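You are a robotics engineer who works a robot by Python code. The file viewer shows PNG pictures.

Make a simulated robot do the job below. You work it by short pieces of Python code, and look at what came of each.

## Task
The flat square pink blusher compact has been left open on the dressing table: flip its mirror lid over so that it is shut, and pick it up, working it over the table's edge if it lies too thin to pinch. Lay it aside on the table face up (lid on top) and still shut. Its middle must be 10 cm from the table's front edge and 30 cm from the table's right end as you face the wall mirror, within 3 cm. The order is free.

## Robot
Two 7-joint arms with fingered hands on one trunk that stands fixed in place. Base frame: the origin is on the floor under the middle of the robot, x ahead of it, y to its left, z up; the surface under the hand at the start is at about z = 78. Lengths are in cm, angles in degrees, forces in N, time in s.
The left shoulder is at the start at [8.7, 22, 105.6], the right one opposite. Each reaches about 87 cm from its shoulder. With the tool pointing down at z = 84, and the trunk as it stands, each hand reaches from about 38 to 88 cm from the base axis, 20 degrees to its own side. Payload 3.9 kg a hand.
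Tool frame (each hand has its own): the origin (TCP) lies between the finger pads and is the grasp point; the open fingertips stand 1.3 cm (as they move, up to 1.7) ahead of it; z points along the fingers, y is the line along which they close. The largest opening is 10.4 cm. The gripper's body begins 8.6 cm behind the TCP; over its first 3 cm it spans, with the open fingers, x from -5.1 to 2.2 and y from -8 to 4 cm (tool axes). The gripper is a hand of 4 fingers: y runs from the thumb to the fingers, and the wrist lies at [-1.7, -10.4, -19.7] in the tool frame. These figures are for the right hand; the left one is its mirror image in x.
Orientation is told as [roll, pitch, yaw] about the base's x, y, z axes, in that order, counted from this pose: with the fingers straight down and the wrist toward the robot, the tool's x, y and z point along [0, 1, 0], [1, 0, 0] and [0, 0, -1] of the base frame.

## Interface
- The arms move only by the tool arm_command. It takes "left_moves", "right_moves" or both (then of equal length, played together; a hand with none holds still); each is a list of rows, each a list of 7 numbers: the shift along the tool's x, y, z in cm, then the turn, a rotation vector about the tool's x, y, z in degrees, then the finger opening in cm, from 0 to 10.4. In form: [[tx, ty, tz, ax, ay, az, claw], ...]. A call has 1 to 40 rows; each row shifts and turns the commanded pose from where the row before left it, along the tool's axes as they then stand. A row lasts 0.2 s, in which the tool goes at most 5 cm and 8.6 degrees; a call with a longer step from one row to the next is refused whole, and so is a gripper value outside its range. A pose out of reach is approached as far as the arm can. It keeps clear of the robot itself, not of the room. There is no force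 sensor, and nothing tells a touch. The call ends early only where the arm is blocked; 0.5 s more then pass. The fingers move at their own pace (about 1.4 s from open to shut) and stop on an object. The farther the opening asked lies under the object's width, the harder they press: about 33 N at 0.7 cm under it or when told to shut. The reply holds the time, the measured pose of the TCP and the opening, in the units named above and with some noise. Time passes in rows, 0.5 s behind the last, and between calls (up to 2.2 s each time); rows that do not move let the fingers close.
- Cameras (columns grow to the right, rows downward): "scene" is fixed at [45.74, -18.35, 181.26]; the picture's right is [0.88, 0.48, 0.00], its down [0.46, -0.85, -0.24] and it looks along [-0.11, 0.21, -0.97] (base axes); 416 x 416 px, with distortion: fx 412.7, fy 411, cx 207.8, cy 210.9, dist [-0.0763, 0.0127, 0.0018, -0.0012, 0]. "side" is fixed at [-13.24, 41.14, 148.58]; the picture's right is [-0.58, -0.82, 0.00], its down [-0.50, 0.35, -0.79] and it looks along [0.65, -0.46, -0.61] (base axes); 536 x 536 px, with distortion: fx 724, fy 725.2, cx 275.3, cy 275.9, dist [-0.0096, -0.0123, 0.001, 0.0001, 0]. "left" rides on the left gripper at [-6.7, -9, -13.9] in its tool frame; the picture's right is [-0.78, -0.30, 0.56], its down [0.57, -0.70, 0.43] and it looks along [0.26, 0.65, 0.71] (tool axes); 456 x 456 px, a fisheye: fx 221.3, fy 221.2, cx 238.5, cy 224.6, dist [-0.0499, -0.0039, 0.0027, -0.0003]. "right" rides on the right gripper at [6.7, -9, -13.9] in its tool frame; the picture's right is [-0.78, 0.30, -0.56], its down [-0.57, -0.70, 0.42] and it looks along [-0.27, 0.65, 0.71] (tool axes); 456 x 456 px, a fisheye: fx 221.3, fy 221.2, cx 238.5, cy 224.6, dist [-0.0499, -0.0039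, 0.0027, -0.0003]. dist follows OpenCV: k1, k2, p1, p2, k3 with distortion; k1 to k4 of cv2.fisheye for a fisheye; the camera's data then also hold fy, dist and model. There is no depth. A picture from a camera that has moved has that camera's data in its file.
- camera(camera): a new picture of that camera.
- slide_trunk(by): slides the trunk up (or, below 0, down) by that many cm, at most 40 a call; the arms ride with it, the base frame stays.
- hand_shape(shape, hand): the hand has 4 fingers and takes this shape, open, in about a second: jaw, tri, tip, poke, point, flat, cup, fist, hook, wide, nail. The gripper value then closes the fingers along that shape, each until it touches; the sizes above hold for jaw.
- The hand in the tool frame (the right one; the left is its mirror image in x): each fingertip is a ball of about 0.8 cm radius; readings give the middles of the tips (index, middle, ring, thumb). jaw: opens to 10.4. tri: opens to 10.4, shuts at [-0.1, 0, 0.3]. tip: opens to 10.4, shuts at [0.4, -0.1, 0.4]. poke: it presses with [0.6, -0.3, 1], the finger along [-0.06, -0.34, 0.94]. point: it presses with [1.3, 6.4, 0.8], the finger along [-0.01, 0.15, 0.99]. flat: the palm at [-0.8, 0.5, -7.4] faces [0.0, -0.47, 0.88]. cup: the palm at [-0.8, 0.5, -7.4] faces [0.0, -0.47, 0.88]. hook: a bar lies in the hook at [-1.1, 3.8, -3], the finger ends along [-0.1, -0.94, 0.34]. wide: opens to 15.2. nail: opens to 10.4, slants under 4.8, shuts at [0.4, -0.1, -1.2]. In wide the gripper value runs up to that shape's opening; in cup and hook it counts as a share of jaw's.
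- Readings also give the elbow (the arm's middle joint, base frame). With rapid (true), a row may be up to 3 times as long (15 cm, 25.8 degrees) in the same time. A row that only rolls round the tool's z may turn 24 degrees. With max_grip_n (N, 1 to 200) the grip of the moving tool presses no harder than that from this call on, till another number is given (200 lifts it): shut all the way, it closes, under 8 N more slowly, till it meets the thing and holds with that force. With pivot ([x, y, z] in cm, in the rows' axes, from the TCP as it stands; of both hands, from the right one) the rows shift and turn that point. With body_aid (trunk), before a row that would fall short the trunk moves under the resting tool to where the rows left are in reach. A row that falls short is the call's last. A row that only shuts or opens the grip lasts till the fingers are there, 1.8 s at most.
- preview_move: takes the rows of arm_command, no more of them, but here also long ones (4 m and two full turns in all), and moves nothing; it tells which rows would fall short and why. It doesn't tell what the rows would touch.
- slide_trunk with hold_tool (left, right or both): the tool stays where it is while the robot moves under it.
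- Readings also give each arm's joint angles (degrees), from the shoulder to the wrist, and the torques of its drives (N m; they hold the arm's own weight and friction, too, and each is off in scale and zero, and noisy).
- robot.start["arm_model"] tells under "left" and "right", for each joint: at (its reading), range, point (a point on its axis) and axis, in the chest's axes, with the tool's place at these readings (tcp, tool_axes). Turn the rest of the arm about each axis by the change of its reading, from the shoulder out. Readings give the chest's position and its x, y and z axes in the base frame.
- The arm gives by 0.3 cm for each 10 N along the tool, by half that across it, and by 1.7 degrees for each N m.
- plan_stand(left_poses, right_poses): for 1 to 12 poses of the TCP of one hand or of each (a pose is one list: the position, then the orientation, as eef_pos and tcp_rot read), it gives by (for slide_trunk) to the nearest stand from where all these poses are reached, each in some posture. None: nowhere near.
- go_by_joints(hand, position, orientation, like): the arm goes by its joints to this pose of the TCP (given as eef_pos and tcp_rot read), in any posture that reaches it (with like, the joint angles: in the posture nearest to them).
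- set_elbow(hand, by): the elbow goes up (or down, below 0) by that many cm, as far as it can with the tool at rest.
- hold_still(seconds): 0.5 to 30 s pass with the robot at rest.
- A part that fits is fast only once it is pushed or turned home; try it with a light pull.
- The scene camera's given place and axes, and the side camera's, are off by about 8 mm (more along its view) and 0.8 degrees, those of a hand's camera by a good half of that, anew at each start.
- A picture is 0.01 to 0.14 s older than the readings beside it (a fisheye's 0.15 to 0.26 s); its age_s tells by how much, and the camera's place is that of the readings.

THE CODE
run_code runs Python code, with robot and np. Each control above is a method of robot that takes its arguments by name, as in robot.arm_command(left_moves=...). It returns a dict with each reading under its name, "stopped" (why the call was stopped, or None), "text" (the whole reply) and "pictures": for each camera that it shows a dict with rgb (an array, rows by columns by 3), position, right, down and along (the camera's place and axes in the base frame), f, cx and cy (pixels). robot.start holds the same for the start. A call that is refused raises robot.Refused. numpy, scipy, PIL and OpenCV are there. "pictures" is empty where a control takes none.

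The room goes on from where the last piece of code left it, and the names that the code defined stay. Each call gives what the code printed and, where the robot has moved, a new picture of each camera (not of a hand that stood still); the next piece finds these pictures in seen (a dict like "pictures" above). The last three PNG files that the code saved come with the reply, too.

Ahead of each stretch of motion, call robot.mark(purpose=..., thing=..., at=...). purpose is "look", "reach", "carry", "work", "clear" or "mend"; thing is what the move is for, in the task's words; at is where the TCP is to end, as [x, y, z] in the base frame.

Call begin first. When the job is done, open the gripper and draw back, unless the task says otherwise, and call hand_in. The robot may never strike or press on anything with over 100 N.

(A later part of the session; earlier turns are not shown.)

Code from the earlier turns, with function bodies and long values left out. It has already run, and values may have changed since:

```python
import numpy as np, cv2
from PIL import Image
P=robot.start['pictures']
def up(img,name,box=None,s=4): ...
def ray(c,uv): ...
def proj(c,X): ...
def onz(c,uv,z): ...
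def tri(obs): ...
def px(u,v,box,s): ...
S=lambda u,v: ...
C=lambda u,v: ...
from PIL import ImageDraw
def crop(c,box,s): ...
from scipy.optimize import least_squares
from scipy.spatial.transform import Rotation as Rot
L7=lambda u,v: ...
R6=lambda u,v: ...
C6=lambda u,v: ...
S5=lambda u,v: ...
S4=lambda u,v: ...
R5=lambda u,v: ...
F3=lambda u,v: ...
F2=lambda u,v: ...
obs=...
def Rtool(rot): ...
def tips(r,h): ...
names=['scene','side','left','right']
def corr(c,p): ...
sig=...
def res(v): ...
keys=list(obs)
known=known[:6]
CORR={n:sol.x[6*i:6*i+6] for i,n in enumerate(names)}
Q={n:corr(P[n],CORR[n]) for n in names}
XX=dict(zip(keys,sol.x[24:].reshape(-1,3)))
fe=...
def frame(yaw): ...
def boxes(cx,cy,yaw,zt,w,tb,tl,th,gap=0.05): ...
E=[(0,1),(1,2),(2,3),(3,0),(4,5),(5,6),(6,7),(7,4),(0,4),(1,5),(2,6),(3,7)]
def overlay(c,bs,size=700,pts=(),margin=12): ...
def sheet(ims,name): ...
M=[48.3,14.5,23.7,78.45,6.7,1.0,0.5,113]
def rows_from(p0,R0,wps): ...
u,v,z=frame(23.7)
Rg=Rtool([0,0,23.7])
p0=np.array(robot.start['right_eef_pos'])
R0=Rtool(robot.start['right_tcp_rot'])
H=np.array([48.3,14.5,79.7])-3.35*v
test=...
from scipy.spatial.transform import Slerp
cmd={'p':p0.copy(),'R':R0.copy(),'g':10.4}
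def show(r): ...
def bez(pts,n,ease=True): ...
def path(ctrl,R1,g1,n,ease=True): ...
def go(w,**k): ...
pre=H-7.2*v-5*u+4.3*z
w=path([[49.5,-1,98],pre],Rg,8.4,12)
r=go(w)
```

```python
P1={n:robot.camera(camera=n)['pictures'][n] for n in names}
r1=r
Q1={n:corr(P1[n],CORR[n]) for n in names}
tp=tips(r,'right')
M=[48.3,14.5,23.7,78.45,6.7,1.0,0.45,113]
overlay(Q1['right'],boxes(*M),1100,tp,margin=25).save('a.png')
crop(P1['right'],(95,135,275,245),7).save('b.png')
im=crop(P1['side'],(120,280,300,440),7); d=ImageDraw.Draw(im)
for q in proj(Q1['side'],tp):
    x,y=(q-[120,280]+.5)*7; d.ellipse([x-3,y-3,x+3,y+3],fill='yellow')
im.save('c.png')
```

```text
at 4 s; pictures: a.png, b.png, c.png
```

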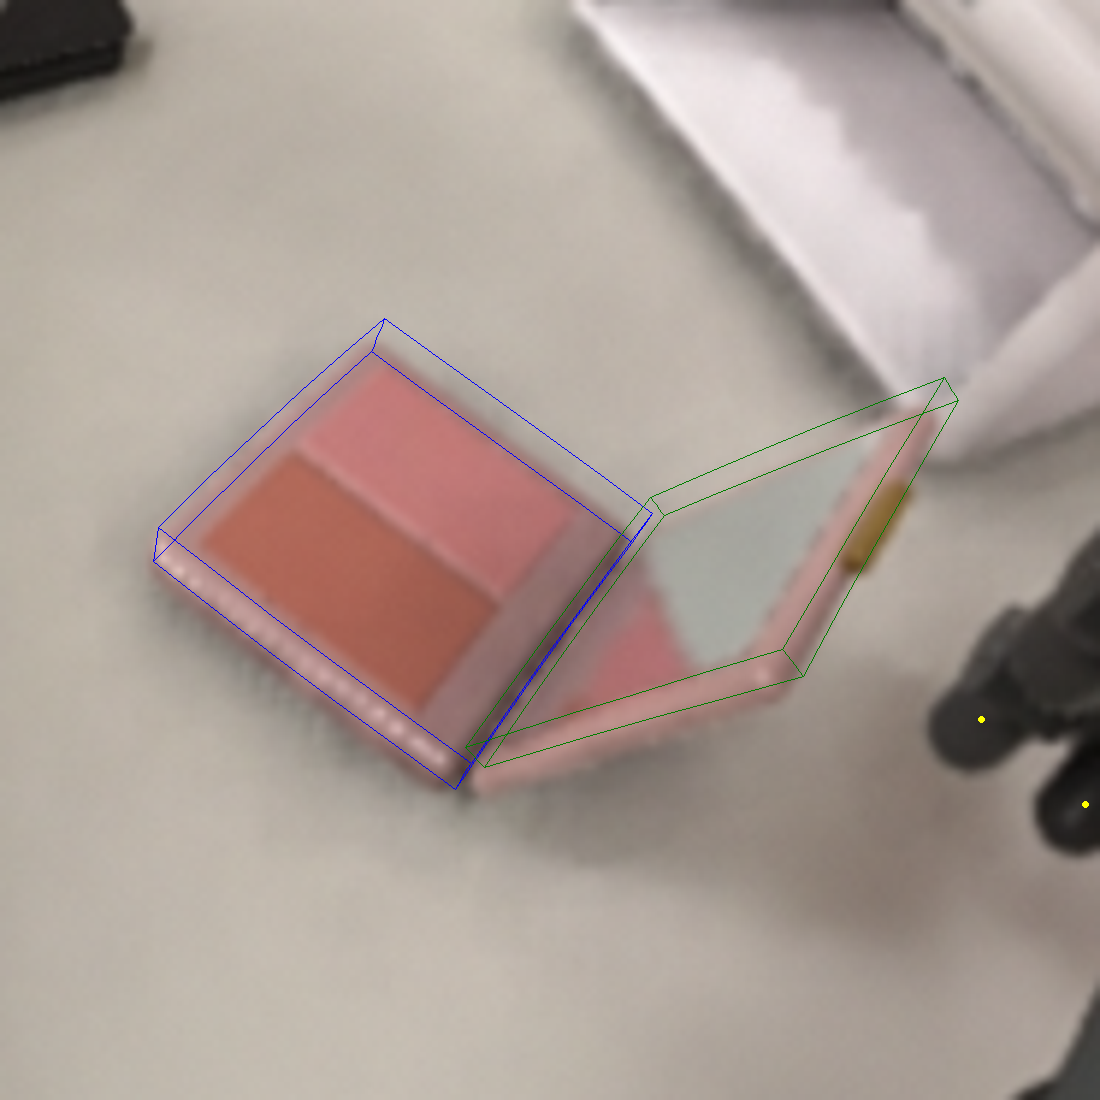

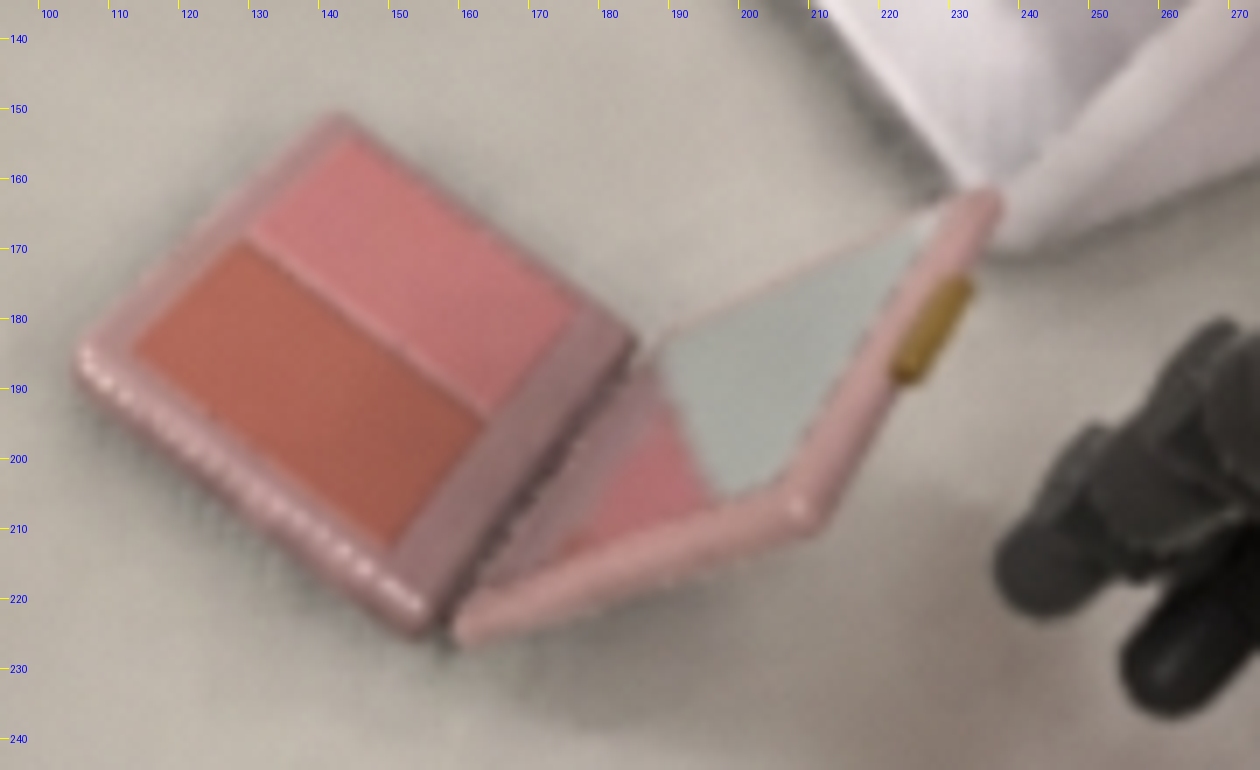

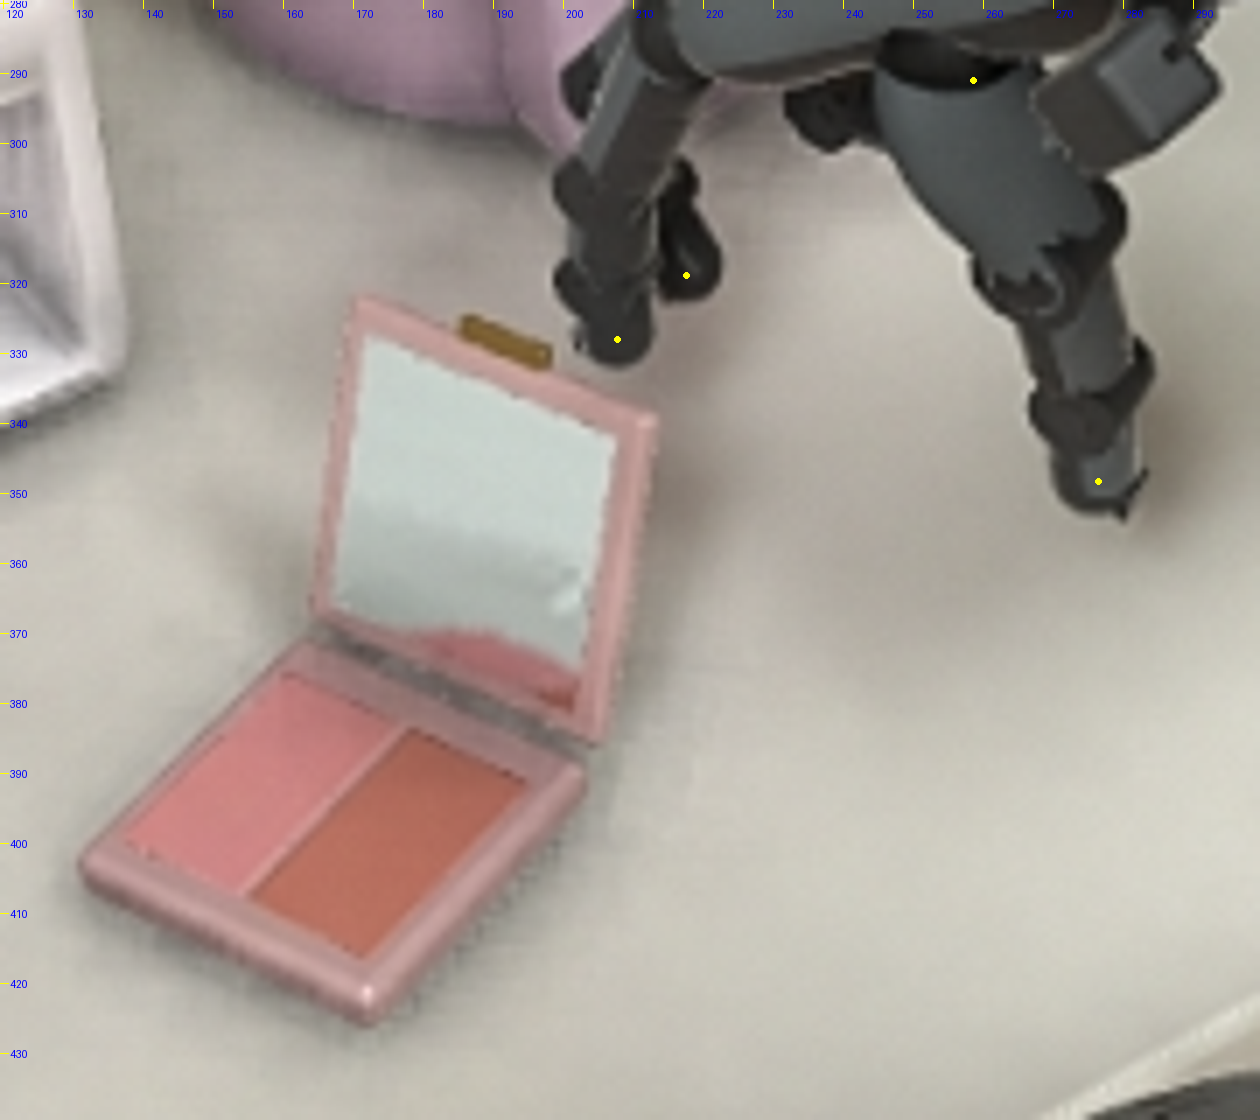

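```python
crop(P1['right'],(40,10,240,130),6).save('a.png')
crop(P1['right'],(220,40,420,200),6).save('b.png')
crop(P1['right'],(20,290,400,420),3).save('c.png')
for k in keys: print(k,proj(Q1['right'],XX[k])[0],end='; ')
```

```text
btn [282.41  97.82]; led [232.61  54.41]; d1 [244.57  61.71]; d2 [264.83  79.15]; d3 [256.86  77.77]; d4 [235.97  59.91]; w1 [324.41 212.57]; w2 [350.63 255.16]; clasp [232.38 177.1 ]; lidfar [240.86 158.85]; lidnear [214.23 205.34]; bnl [106.85 181.1 ]; bfl [143.94 147.96]; pa [115.27 181.32]; pm [130.71 164.37]; pmh [166.31 190.86]; k1 [103.97  95.12]; k2 [ 59.31 110.41]; k3 [55.56 81.  ]; k4 [93.32 74.24]; estop [ 45.94 339.24]; s2tl [393.5 136.9]; s2tr [412.5  167.09]; s2bl [367.86 154.22]; s2br [386.22 184.31]; s3tl [438.25 227.81]; s3bl [414.11 241.07]; blue1 [402.68 256.57]; blue2 [400.06 298.82]; iron [403.04 355.57]; s1tr [349.2   79.58]; s1br [325.25  99.24];
at 4 s; pictures: a.png, b.png, c.png
```

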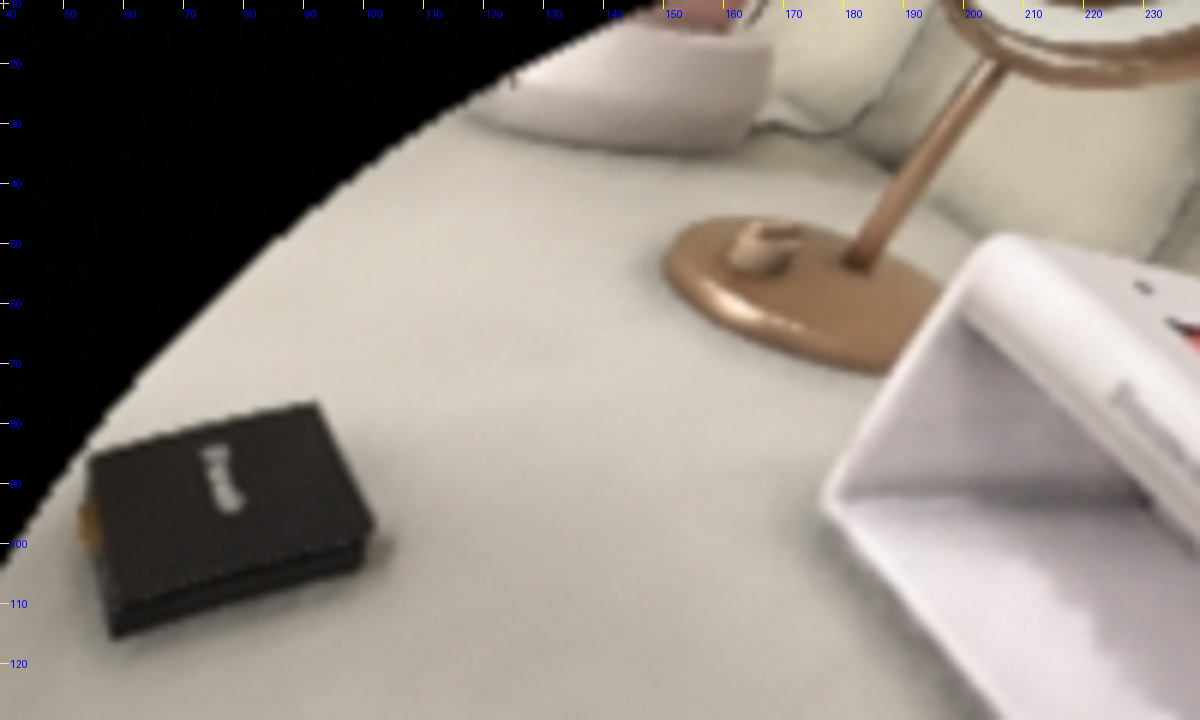

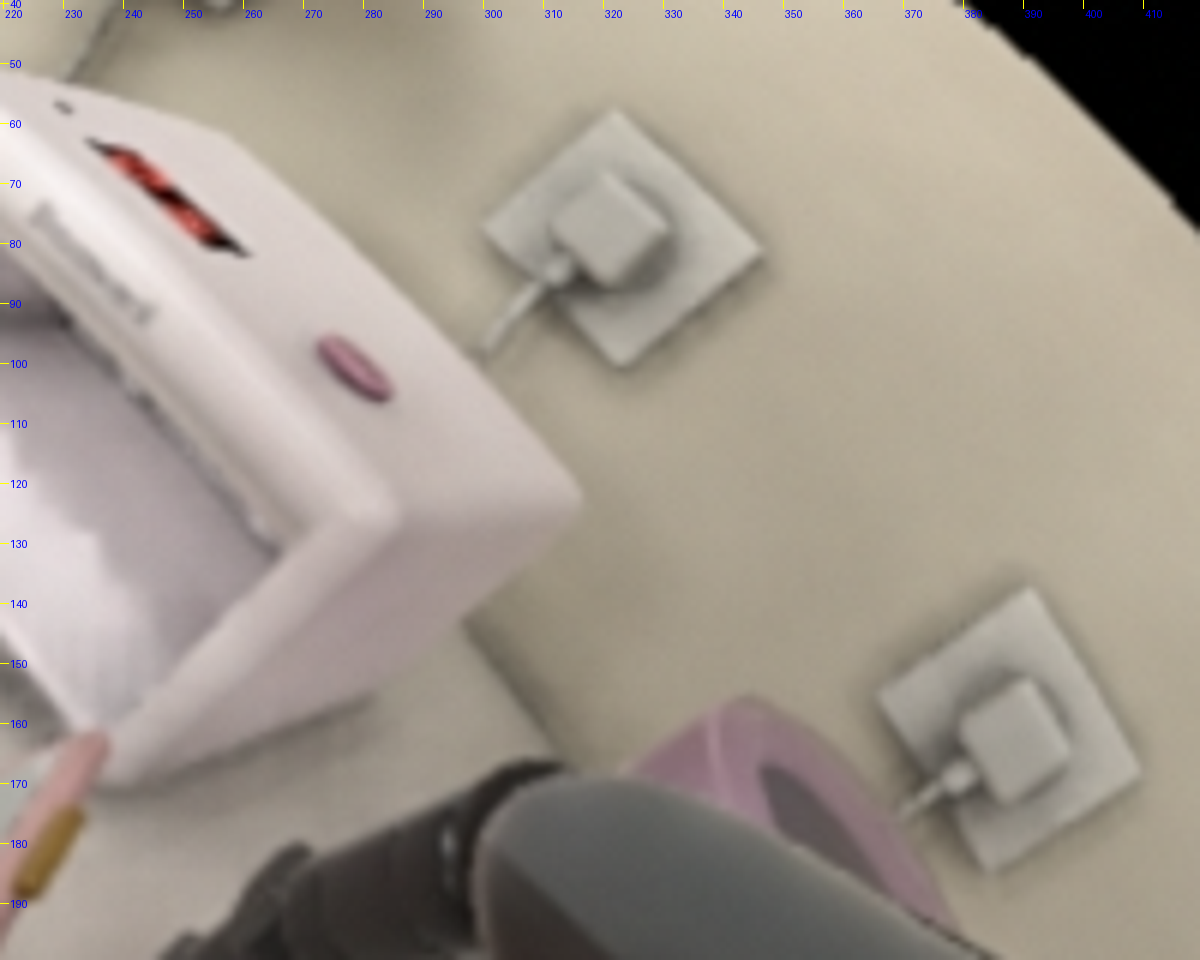

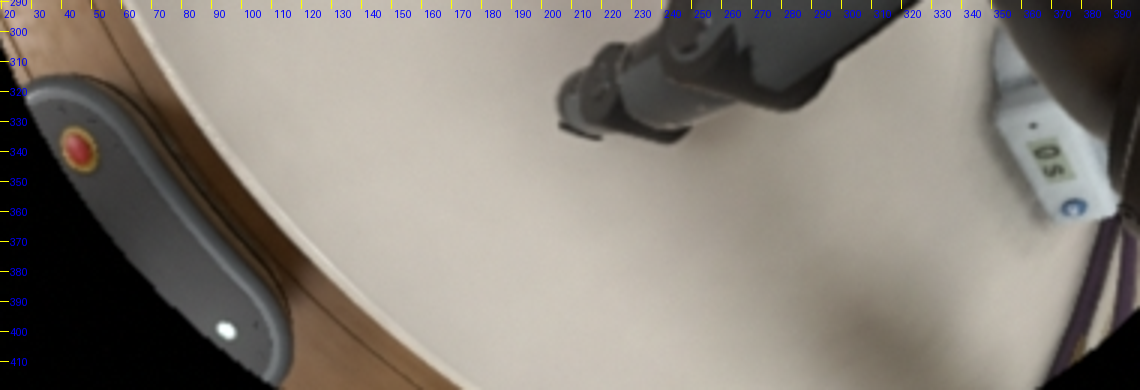

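```python
A6=lambda a,b:px(a,b,(40,10),6); B6=lambda a,b:px(a,b,(220,40),6); D3=lambda a,b:px(a,b,(20,290),3); B7=lambda a,b:px(a,b,(95,135),7); S7=lambda a,b:px(a,b,(120,280),7)
new={'btn':B6(355,367),'led':B6(64,107),'d2':B6(252,257),'d4':B6(84,139),'clasp':B7(932,330),'pa':B7(131,352),'pm':B7(243,236),'pmh':B7(488,424),
'k1':A6(375,522),'k4':A6(317,402),'k3':A6(88,458),'estop':D3(79,149),'s2tl':B6(1031,586),'s2tr':B6(1141,773),'s2bl':B6(876,696),'s2br':B6(990,874),'s1tr':B6(766,254),'s1br':B6(622,369)}
for k,uv in new.items(): obs[k]['r1']=uv
obs['pc']=dict(r1=B7(388,549),side=S7(530,783),scene=C(326,507))
obs['wl']=dict(r1=D3(226,330),scene=F3(435,774))
obs['bdot']=dict(r1=D3(1033,125),side=S4(370,709))
obs['bon']=dict(r1=D3(1074,208),side=S4(552,636))
for k in ('k2',): obs.pop(k,None)
keys=list(obs)
PP=dict(P);PP['r1']=P1['right']
known=known[:6]+[(tp[0],'side',S7(615,332)),(tp[1],'side',S7(689,270)),(tp[3],'side',S7(1093,478)),(tp[0],'r1',B7(1045,568)),(tp[1],'r1',B7(1172,665))]
X0=np.array([XX[k] if k in XX else tri([(PP[c],uv) for c,uv in obs[k].items()])[0] for k in keys])
def cams(vv):
    cs={n:corr(P[n],vv[6*i:6*i+6]) for i,n in enumerate(names)}
    cs['r1']=corr(PP['r1'],vv[18:24]+vv[24:30]); cs['right']=corr(P['right'],vv[18:24]+vv[30:36]); return cs
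def res2(vv):
    cs=cams(vv); X=vv[36:].reshape(-1,3); r=[]
    for i,n in enumerate(names): r+=list(vv[6*i:6*i+6]/sig[n])
    r+=list(vv[24:36]/([.08]*3+[.15]*3+[.08]*3+[.15]*3))
    for k,x in zip(keys,X):
        for c,uv in obs[k].items(): r+=list((proj(cs[c],x)[0]-uv)/.5)
    for x,c,uv in known: r+=list((proj(cs[c],x)[0]-uv)/(1.2 if c!='r1' else 1.5))
    return np.array(r)
sol=least_squares(res2,np.r_[np.concatenate([CORR[n] for n in names]),np.zeros(12),X0.ravel()],loss='soft_l1')
CORR={n:sol.x[6*i:6*i+6] for i,n in enumerate(names)};print(CORR,sol.x[24:36])
Q=cams(sol.x)
XX=dict(zip(keys,sol.x[36:].reshape(-1,3)))
for k in keys: print(k,XX[k],[ (c,round(float(np.linalg.norm(proj(Q[c],XX[k])[0]-uv)),1)) for c,uv in obs[k].items()])
for X,c,uv in known: print(c,proj(Q[c],X)-uv)
```

```text
{'scene': array([-0.15, -0.  , -1.19,  0.4 , -0.03, -0.23]), 'side': array([0.05, 0.36, 0.08, 0.15, 0.1 , 0.44]), 'left': array([-0.44,  0.09, -0.24, -0.04,  0.04, -0.03]), 'right': array([-0.04,  0.04,  0.23, -0.59,  0.47, -0.13])} [ 0.05 -0.02 -0.08  0.04  0.05  0.03 -0.06  0.02  0.15 -0.12  0.   -0.05]
btn [65.95 15.89 89.19] [('left', 0.1), ('right', 0.1), ('scene', 0.1), ('side', 0.5), ('r1', 0.4)]
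led [65.98 27.37 88.93] [('left', 0.1), ('right', 0.1), ('scene', 0.1), ('side', 0.1), ('r1', 0.2)]
d1 [67.07 25.34 88.99] [('left', 0.3), ('right', 0.1), ('scene', 0.2), ('side', 0.1)]
d2 [67.07 20.42 89.01] [('left', 0.1), ('right', 0.2), ('scene', 0.2), ('side', 0.4), ('r1', 0.4)]
d3 [64.81 20.4  89.  ] [('left', 0.3), ('right', 0.2), ('scene', 0.1), ('side', 0.0)]
d4 [64.86 25.32 88.92] [('left', 0.4), ('right', 0.0), ('scene', 0.2), ('side', 0.2), ('r1', 0.2)]
w1 [61.69  0.36 85.44] [('left', 0.0), ('right', 0.1), ('scene', 0.2), ('side', 0.1)]
w2 [61.66 -6.39 85.46] [('right', 0.3), ('scene', 0.3), ('side', 0.1)]
clasp [50.88  8.86 85.73] [('left', 0.1), ('right', 0.8), ('scene', 0.4), ('side', 0.4), ('r1', 0.3)]
lidfar [53.89 10.28 85.48] [('left', 0.6), ('right', 0.1), ('scene', 0.4), ('side', 0.2)]
lidnear [47.74  7.57 85.46] [('left', 0.1), ('scene', 0.3), ('side', 0.2)]
bnl [44.04 16.28 78.98] [('left', 0.7), ('scene', 0.3), ('side', 0.2)]
bfl [50.1  18.91 78.75] [('left', 0.6), ('scene', 0.4), ('side', 0.3)]
pa [44.82 15.92 78.97] [('left', 0.4), ('scene', 0.1), ('side', 0.1), ('r1', 0.2)]
pm [47.32 17.05 79.06] [('left', 0.3), ('scene', 0.1), ('side', 0.1), ('r1', 0.1)]
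pmh [49.23 12.47 79.12] [('left', 0.0), ('scene', 0.3), ('side', 0.4), ('right', 0.8), ('r1', 0.3)]
k1 [48.38 30.18 79.55] [('left', 0.2), ('scene', 1.8), ('side', 0.4), ('r1', 0.7)]
k3 [41.71 37.01 79.49] [('left', 0.1), ('scene', 0.2), ('r1', 0.1)]
k4 [48.44 36.96 79.55] [('left', 0.4), ('scene', 0.2), ('r1', 0.1)]
estop [14.68 11.73 25.7 ] [('left', 0.1), ('scene', 0.2), ('r1', 0.2)]
s2tl [89.57  0.91 98.94] [('left', 0.3), ('right', 0.5), ('side', 0.2), ('r1', 0.8)]
s2tr [89.19 -7.07 99.05] [('left', 0.3), ('right', 0.2), ('side', 0.6), ('r1', 0.4)]
s2bl [89.41  0.98 90.77] [('left', 0.4), ('right', 0.2), ('side', 0.4), ('r1', 0.2)]
s2br [89.36 -7.21 90.86] [('left', 1.3), ('right', 0.1), ('side', 0.6), ('r1', 0.3)]
s3tl [ 89.19 -23.86  99.12] [('left', 1.3), ('side', 0.2)]
s3bl [ 88.94 -23.78  91.07] [('left', 0.1), ('side', 0.1)]
blue1 [ 76.95 -19.16  88.84] [('left', 0.4), ('right', 0.4), ('side', 0.4), ('scene', 0.2)]
blue2 [ 64.87 -19.32  88.42] [('left', 0.1), ('right', 0.1), ('side', 0.2), ('scene', 0.8)]
iron [ 71.96 -47.71  82.17] [('right', 0.0), ('side', 0.0)]
s1tr [89.26 16.79 99.03] [('left', 0.4), ('right', 0.4), ('side', 0.3), ('r1', 0.5)]
s1br [89.26 16.83 90.86] [('left', 0.1), ('right', 0.1), ('side', 0.1), ('r1', 0.1)]
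pc [46.67 11.37 79.12] [('r1', 0.1), ('side', 0.1), ('scene', 0.3)]
wl [ 14.5  -11.76  25.28] [('r1', 0.0), ('scene', 0.0)]
bdot [ 62.7  -22.53  81.11] [('r1', 0.0), ('side', 0.0)]
bon [ 62.32 -32.15  81.23] [('r1', 0.0), ('side', 0.0)]
side [[0.34 0.3 ]]
side [[-0.07  0.24]]
side [[0.67 0.29]]
side [[-0.47 -0.52]]
scene [[-0.6  -0.81]]
scene [[0.92 0.64]]
side [[ 0.25 -0.41]]
side [[-0.45 -0.59]]
side [[ 0.26 -1.05]]
r1 [[-1.02 -0.18]]
r1 [[-1.54  0.18]]
at 4 s; pictures: none, as the robot has not moved
```

```python
M=[48.42,14.5,23.7,78.05,6.8,1.0,0.5,113]
sheet([overlay(Q[n],boxes(*M)) for n in ['scene','side','left','r1']],'a.png')
zt=78.05
fe['r1']=[D3(125,0),D3(200,135),D3(320,278),D3(470,385)]
for c,uu in fe.items(): print(c,np.round(onz(Q[c],uu,zt)[:,:2],1).tolist())
print('right end R',onz(Q['right'],[R5(636,1050),R5(676,900),R5(710,750),R5(735,560)],zt)[:,:2].round(1).tolist())
print('right end S',onz(Q['side'],[S4(595,312),S4(700,368),S4(800,425),S4(865,460)],zt)[:,:2].round(1).tolist())
print('black bottom',onz(Q['r1'],[A6(112,640),A6(360,568)],zt))
```

```text
scene [[35.3, 74.4], [35.1, 49.8], [35.3, 26.4], [35.4, 12.3], [35.1, -3.4], [35.4, -18.5], [35.5, -42.8]]
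left [[35.2, 132.9], [34.6, 81.3], [34.0, 56.7], [34.5, 38.3], [35.6, 20.3], [35.6, 2.5]]
right [[34.7, -12.4], [34.5, -21.3], [34.7, -31.7], [34.6, -44.0]]
side [[35.4, 11.2], [35.4, 2.8], [35.3, -12.6]]
r1 [[35.3, 9.8], [35.0, 5.5], [34.9, 0.3], [35.4, -5.5]]
right end R [[45.7, -59.4], [55.5, -59.1], [65.1, -59.2], [77.5, -58.6]]
right end S [[88.6, -58.7], [80.6, -58.8], [73.3, -58.6], [68.9, -58.6]]
black bottom [[41.77 30.43 78.05]
 [48.42 30.51 78.05]]
at 4 s; pictures: a.png
```

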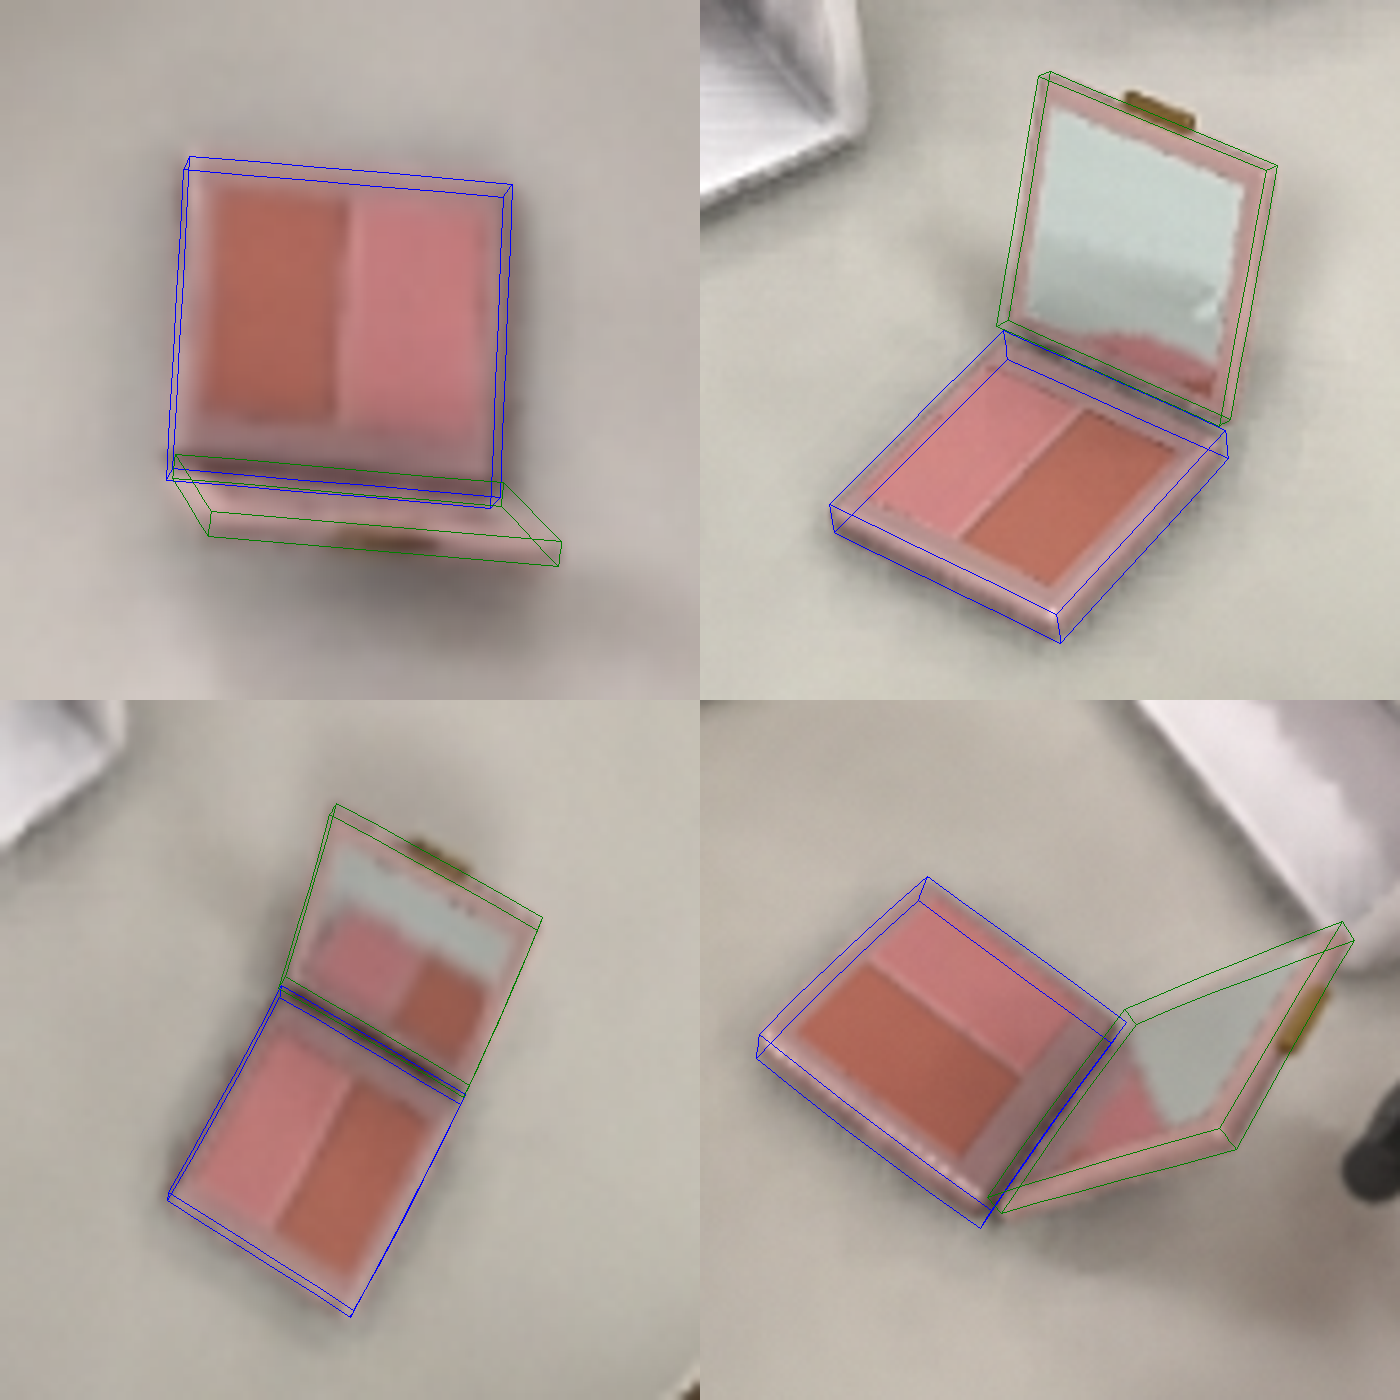

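```python
Cc=np.array([48.42,14.5,78.0]); H=Cc-3.35*v+1.15*z
off=tp[0]-cmd['p']
def tipat(th,r=5.3,o=1.2):
    t=np.radians(th); return H+(r*np.cos(t)-o*np.sin(t))*v+(r*np.sin(t)+o*np.cos(t))*z
pts=[H-5.2*v+4.6*z,H-4.3*v+4.75*z,H-3.5*v+4.9*z,H-2.7*v+5.1*z,H-1.9*v+5.25*z]+[tipat(t) for t in (88,79,70,62,55)]
w=[(p-off,Rg,8.4) for p in pts]
robot.mark(purpose='work',thing="the compact's mirror lid",at=[float(x) for x in w[-1][0]])
r=go(w)
def snap():
    return {n:corr(robot.camera(camera=n)['pictures'][n],CORR[n]) for n in names}
Q2=snap(); M2=M[:7]+[55]
sheet([overlay(Q2[n],boxes(*M2),pts=tips(r,'right')) for n in names],'a.png')
```

```text
t 6.1 stopped None pos [44.97, 10.39, 84.62] rot [-0.1, 0.3, 23.3] w 8.32
tips [[1.11, 5.03, 0.41], [-1.11, 4.94, 0.41], [-2.96, -0.67, -5.39], [-0.01, -5.04, 0.32]] elbow [34.9, -28.71, 95.06]
q [61.4, 29.1, -66.0, 124.3, 34.7, -92.5, 72.8] tau [13.76, -0.32, 9.23, 2.34, -1.54, 0.26, -0.24]
tips base [[49.15, 13.4, 84.18], [49.94, 11.32, 84.19], [45.55, 7.43, 90.02], [40.34, 8.39, 84.33]]
at 6 s; pictures: scene, right, side, a.png
```

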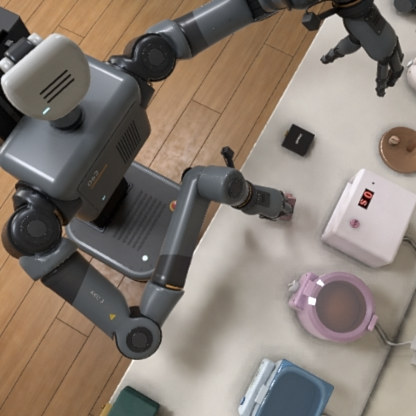

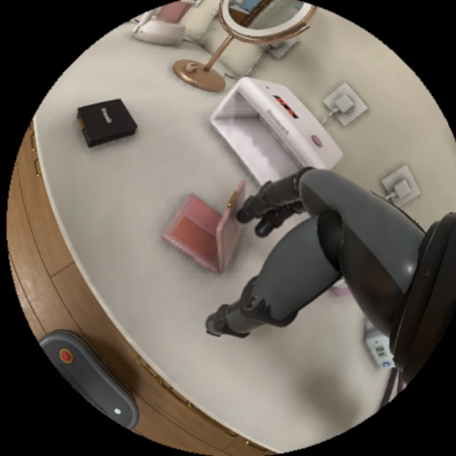

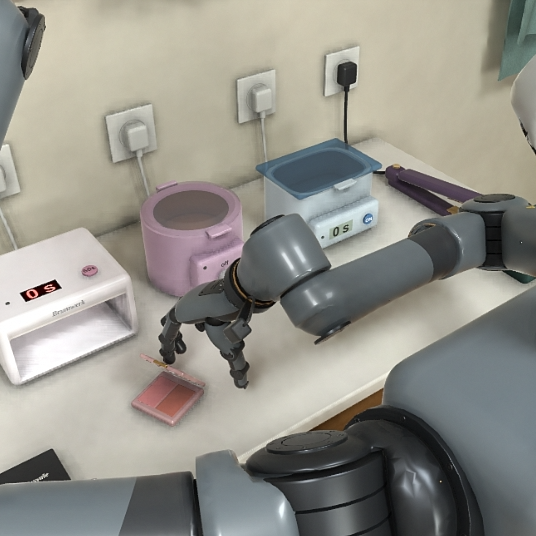

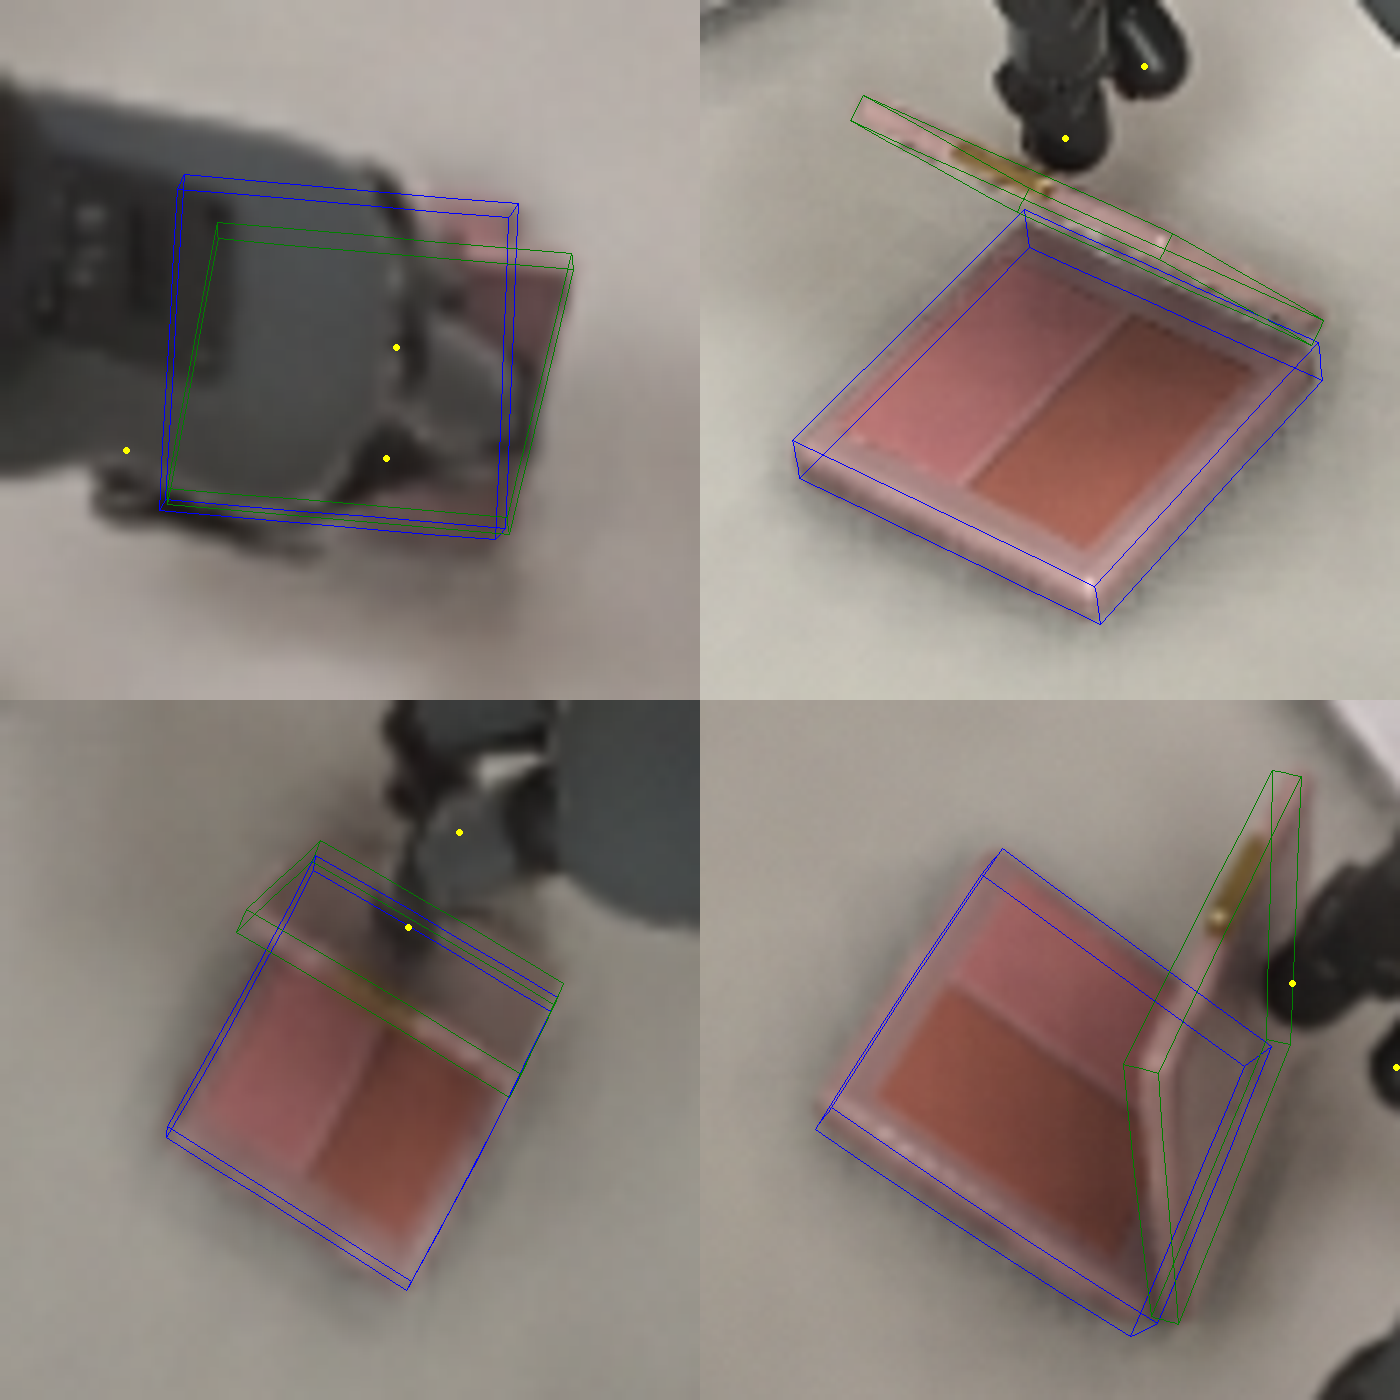

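```python
pts=[tipat(t) for t in (46,37,28,20,13,7,3)]+[H+5.3*v+1.15*z,H+5.3*v+1.0*z]
w=[(p-off,Rg,8.4) for p in pts]
robot.mark(purpose='work',thing="the compact's mirror lid",at=[float(x) for x in w[-1][0]])
r=go(w); print(cmd['p'],pts[-1])
Q3=snap(); M3=M[:7]+[0]
sheet([overlay(Q3[n],boxes(*M3),pts=tips(r,'right')) for n in names],'a.png')
crop(Q3['side'],(115,350,225,440),10).save('b.png')
crop(Q3['right'],(170,170,310,310),8).save('c.png')
```

```text
t 8.1 stopped None pos [43.68, 13.35, 81.02] rot [-0.2, -0.4, 23.2] w 8.35
tips [[1.11, 5.03, 0.41], [-1.09, 5.02, 0.23], [-2.96, -0.67, -5.39], [-0.01, -5.04, 0.32]] elbow [34.55, -26.7, 93.06]
q [60.3, 23.9, -72.3, 120.1, 28.3, -90.6, 76.4] tau [11.16, -1.91, 5.95, 2.3, -0.37, 0.45, -0.21]
tips base [[47.87, 16.35, 80.64], [48.73, 14.33, 80.83], [44.19, 10.37, 86.42], [39.05, 11.36, 80.66]]
[43.58 13.24 80.44] [47.64 16.29 80.15]
at 8 s; pictures: scene, right, side, a.png, b.png, c.png
```

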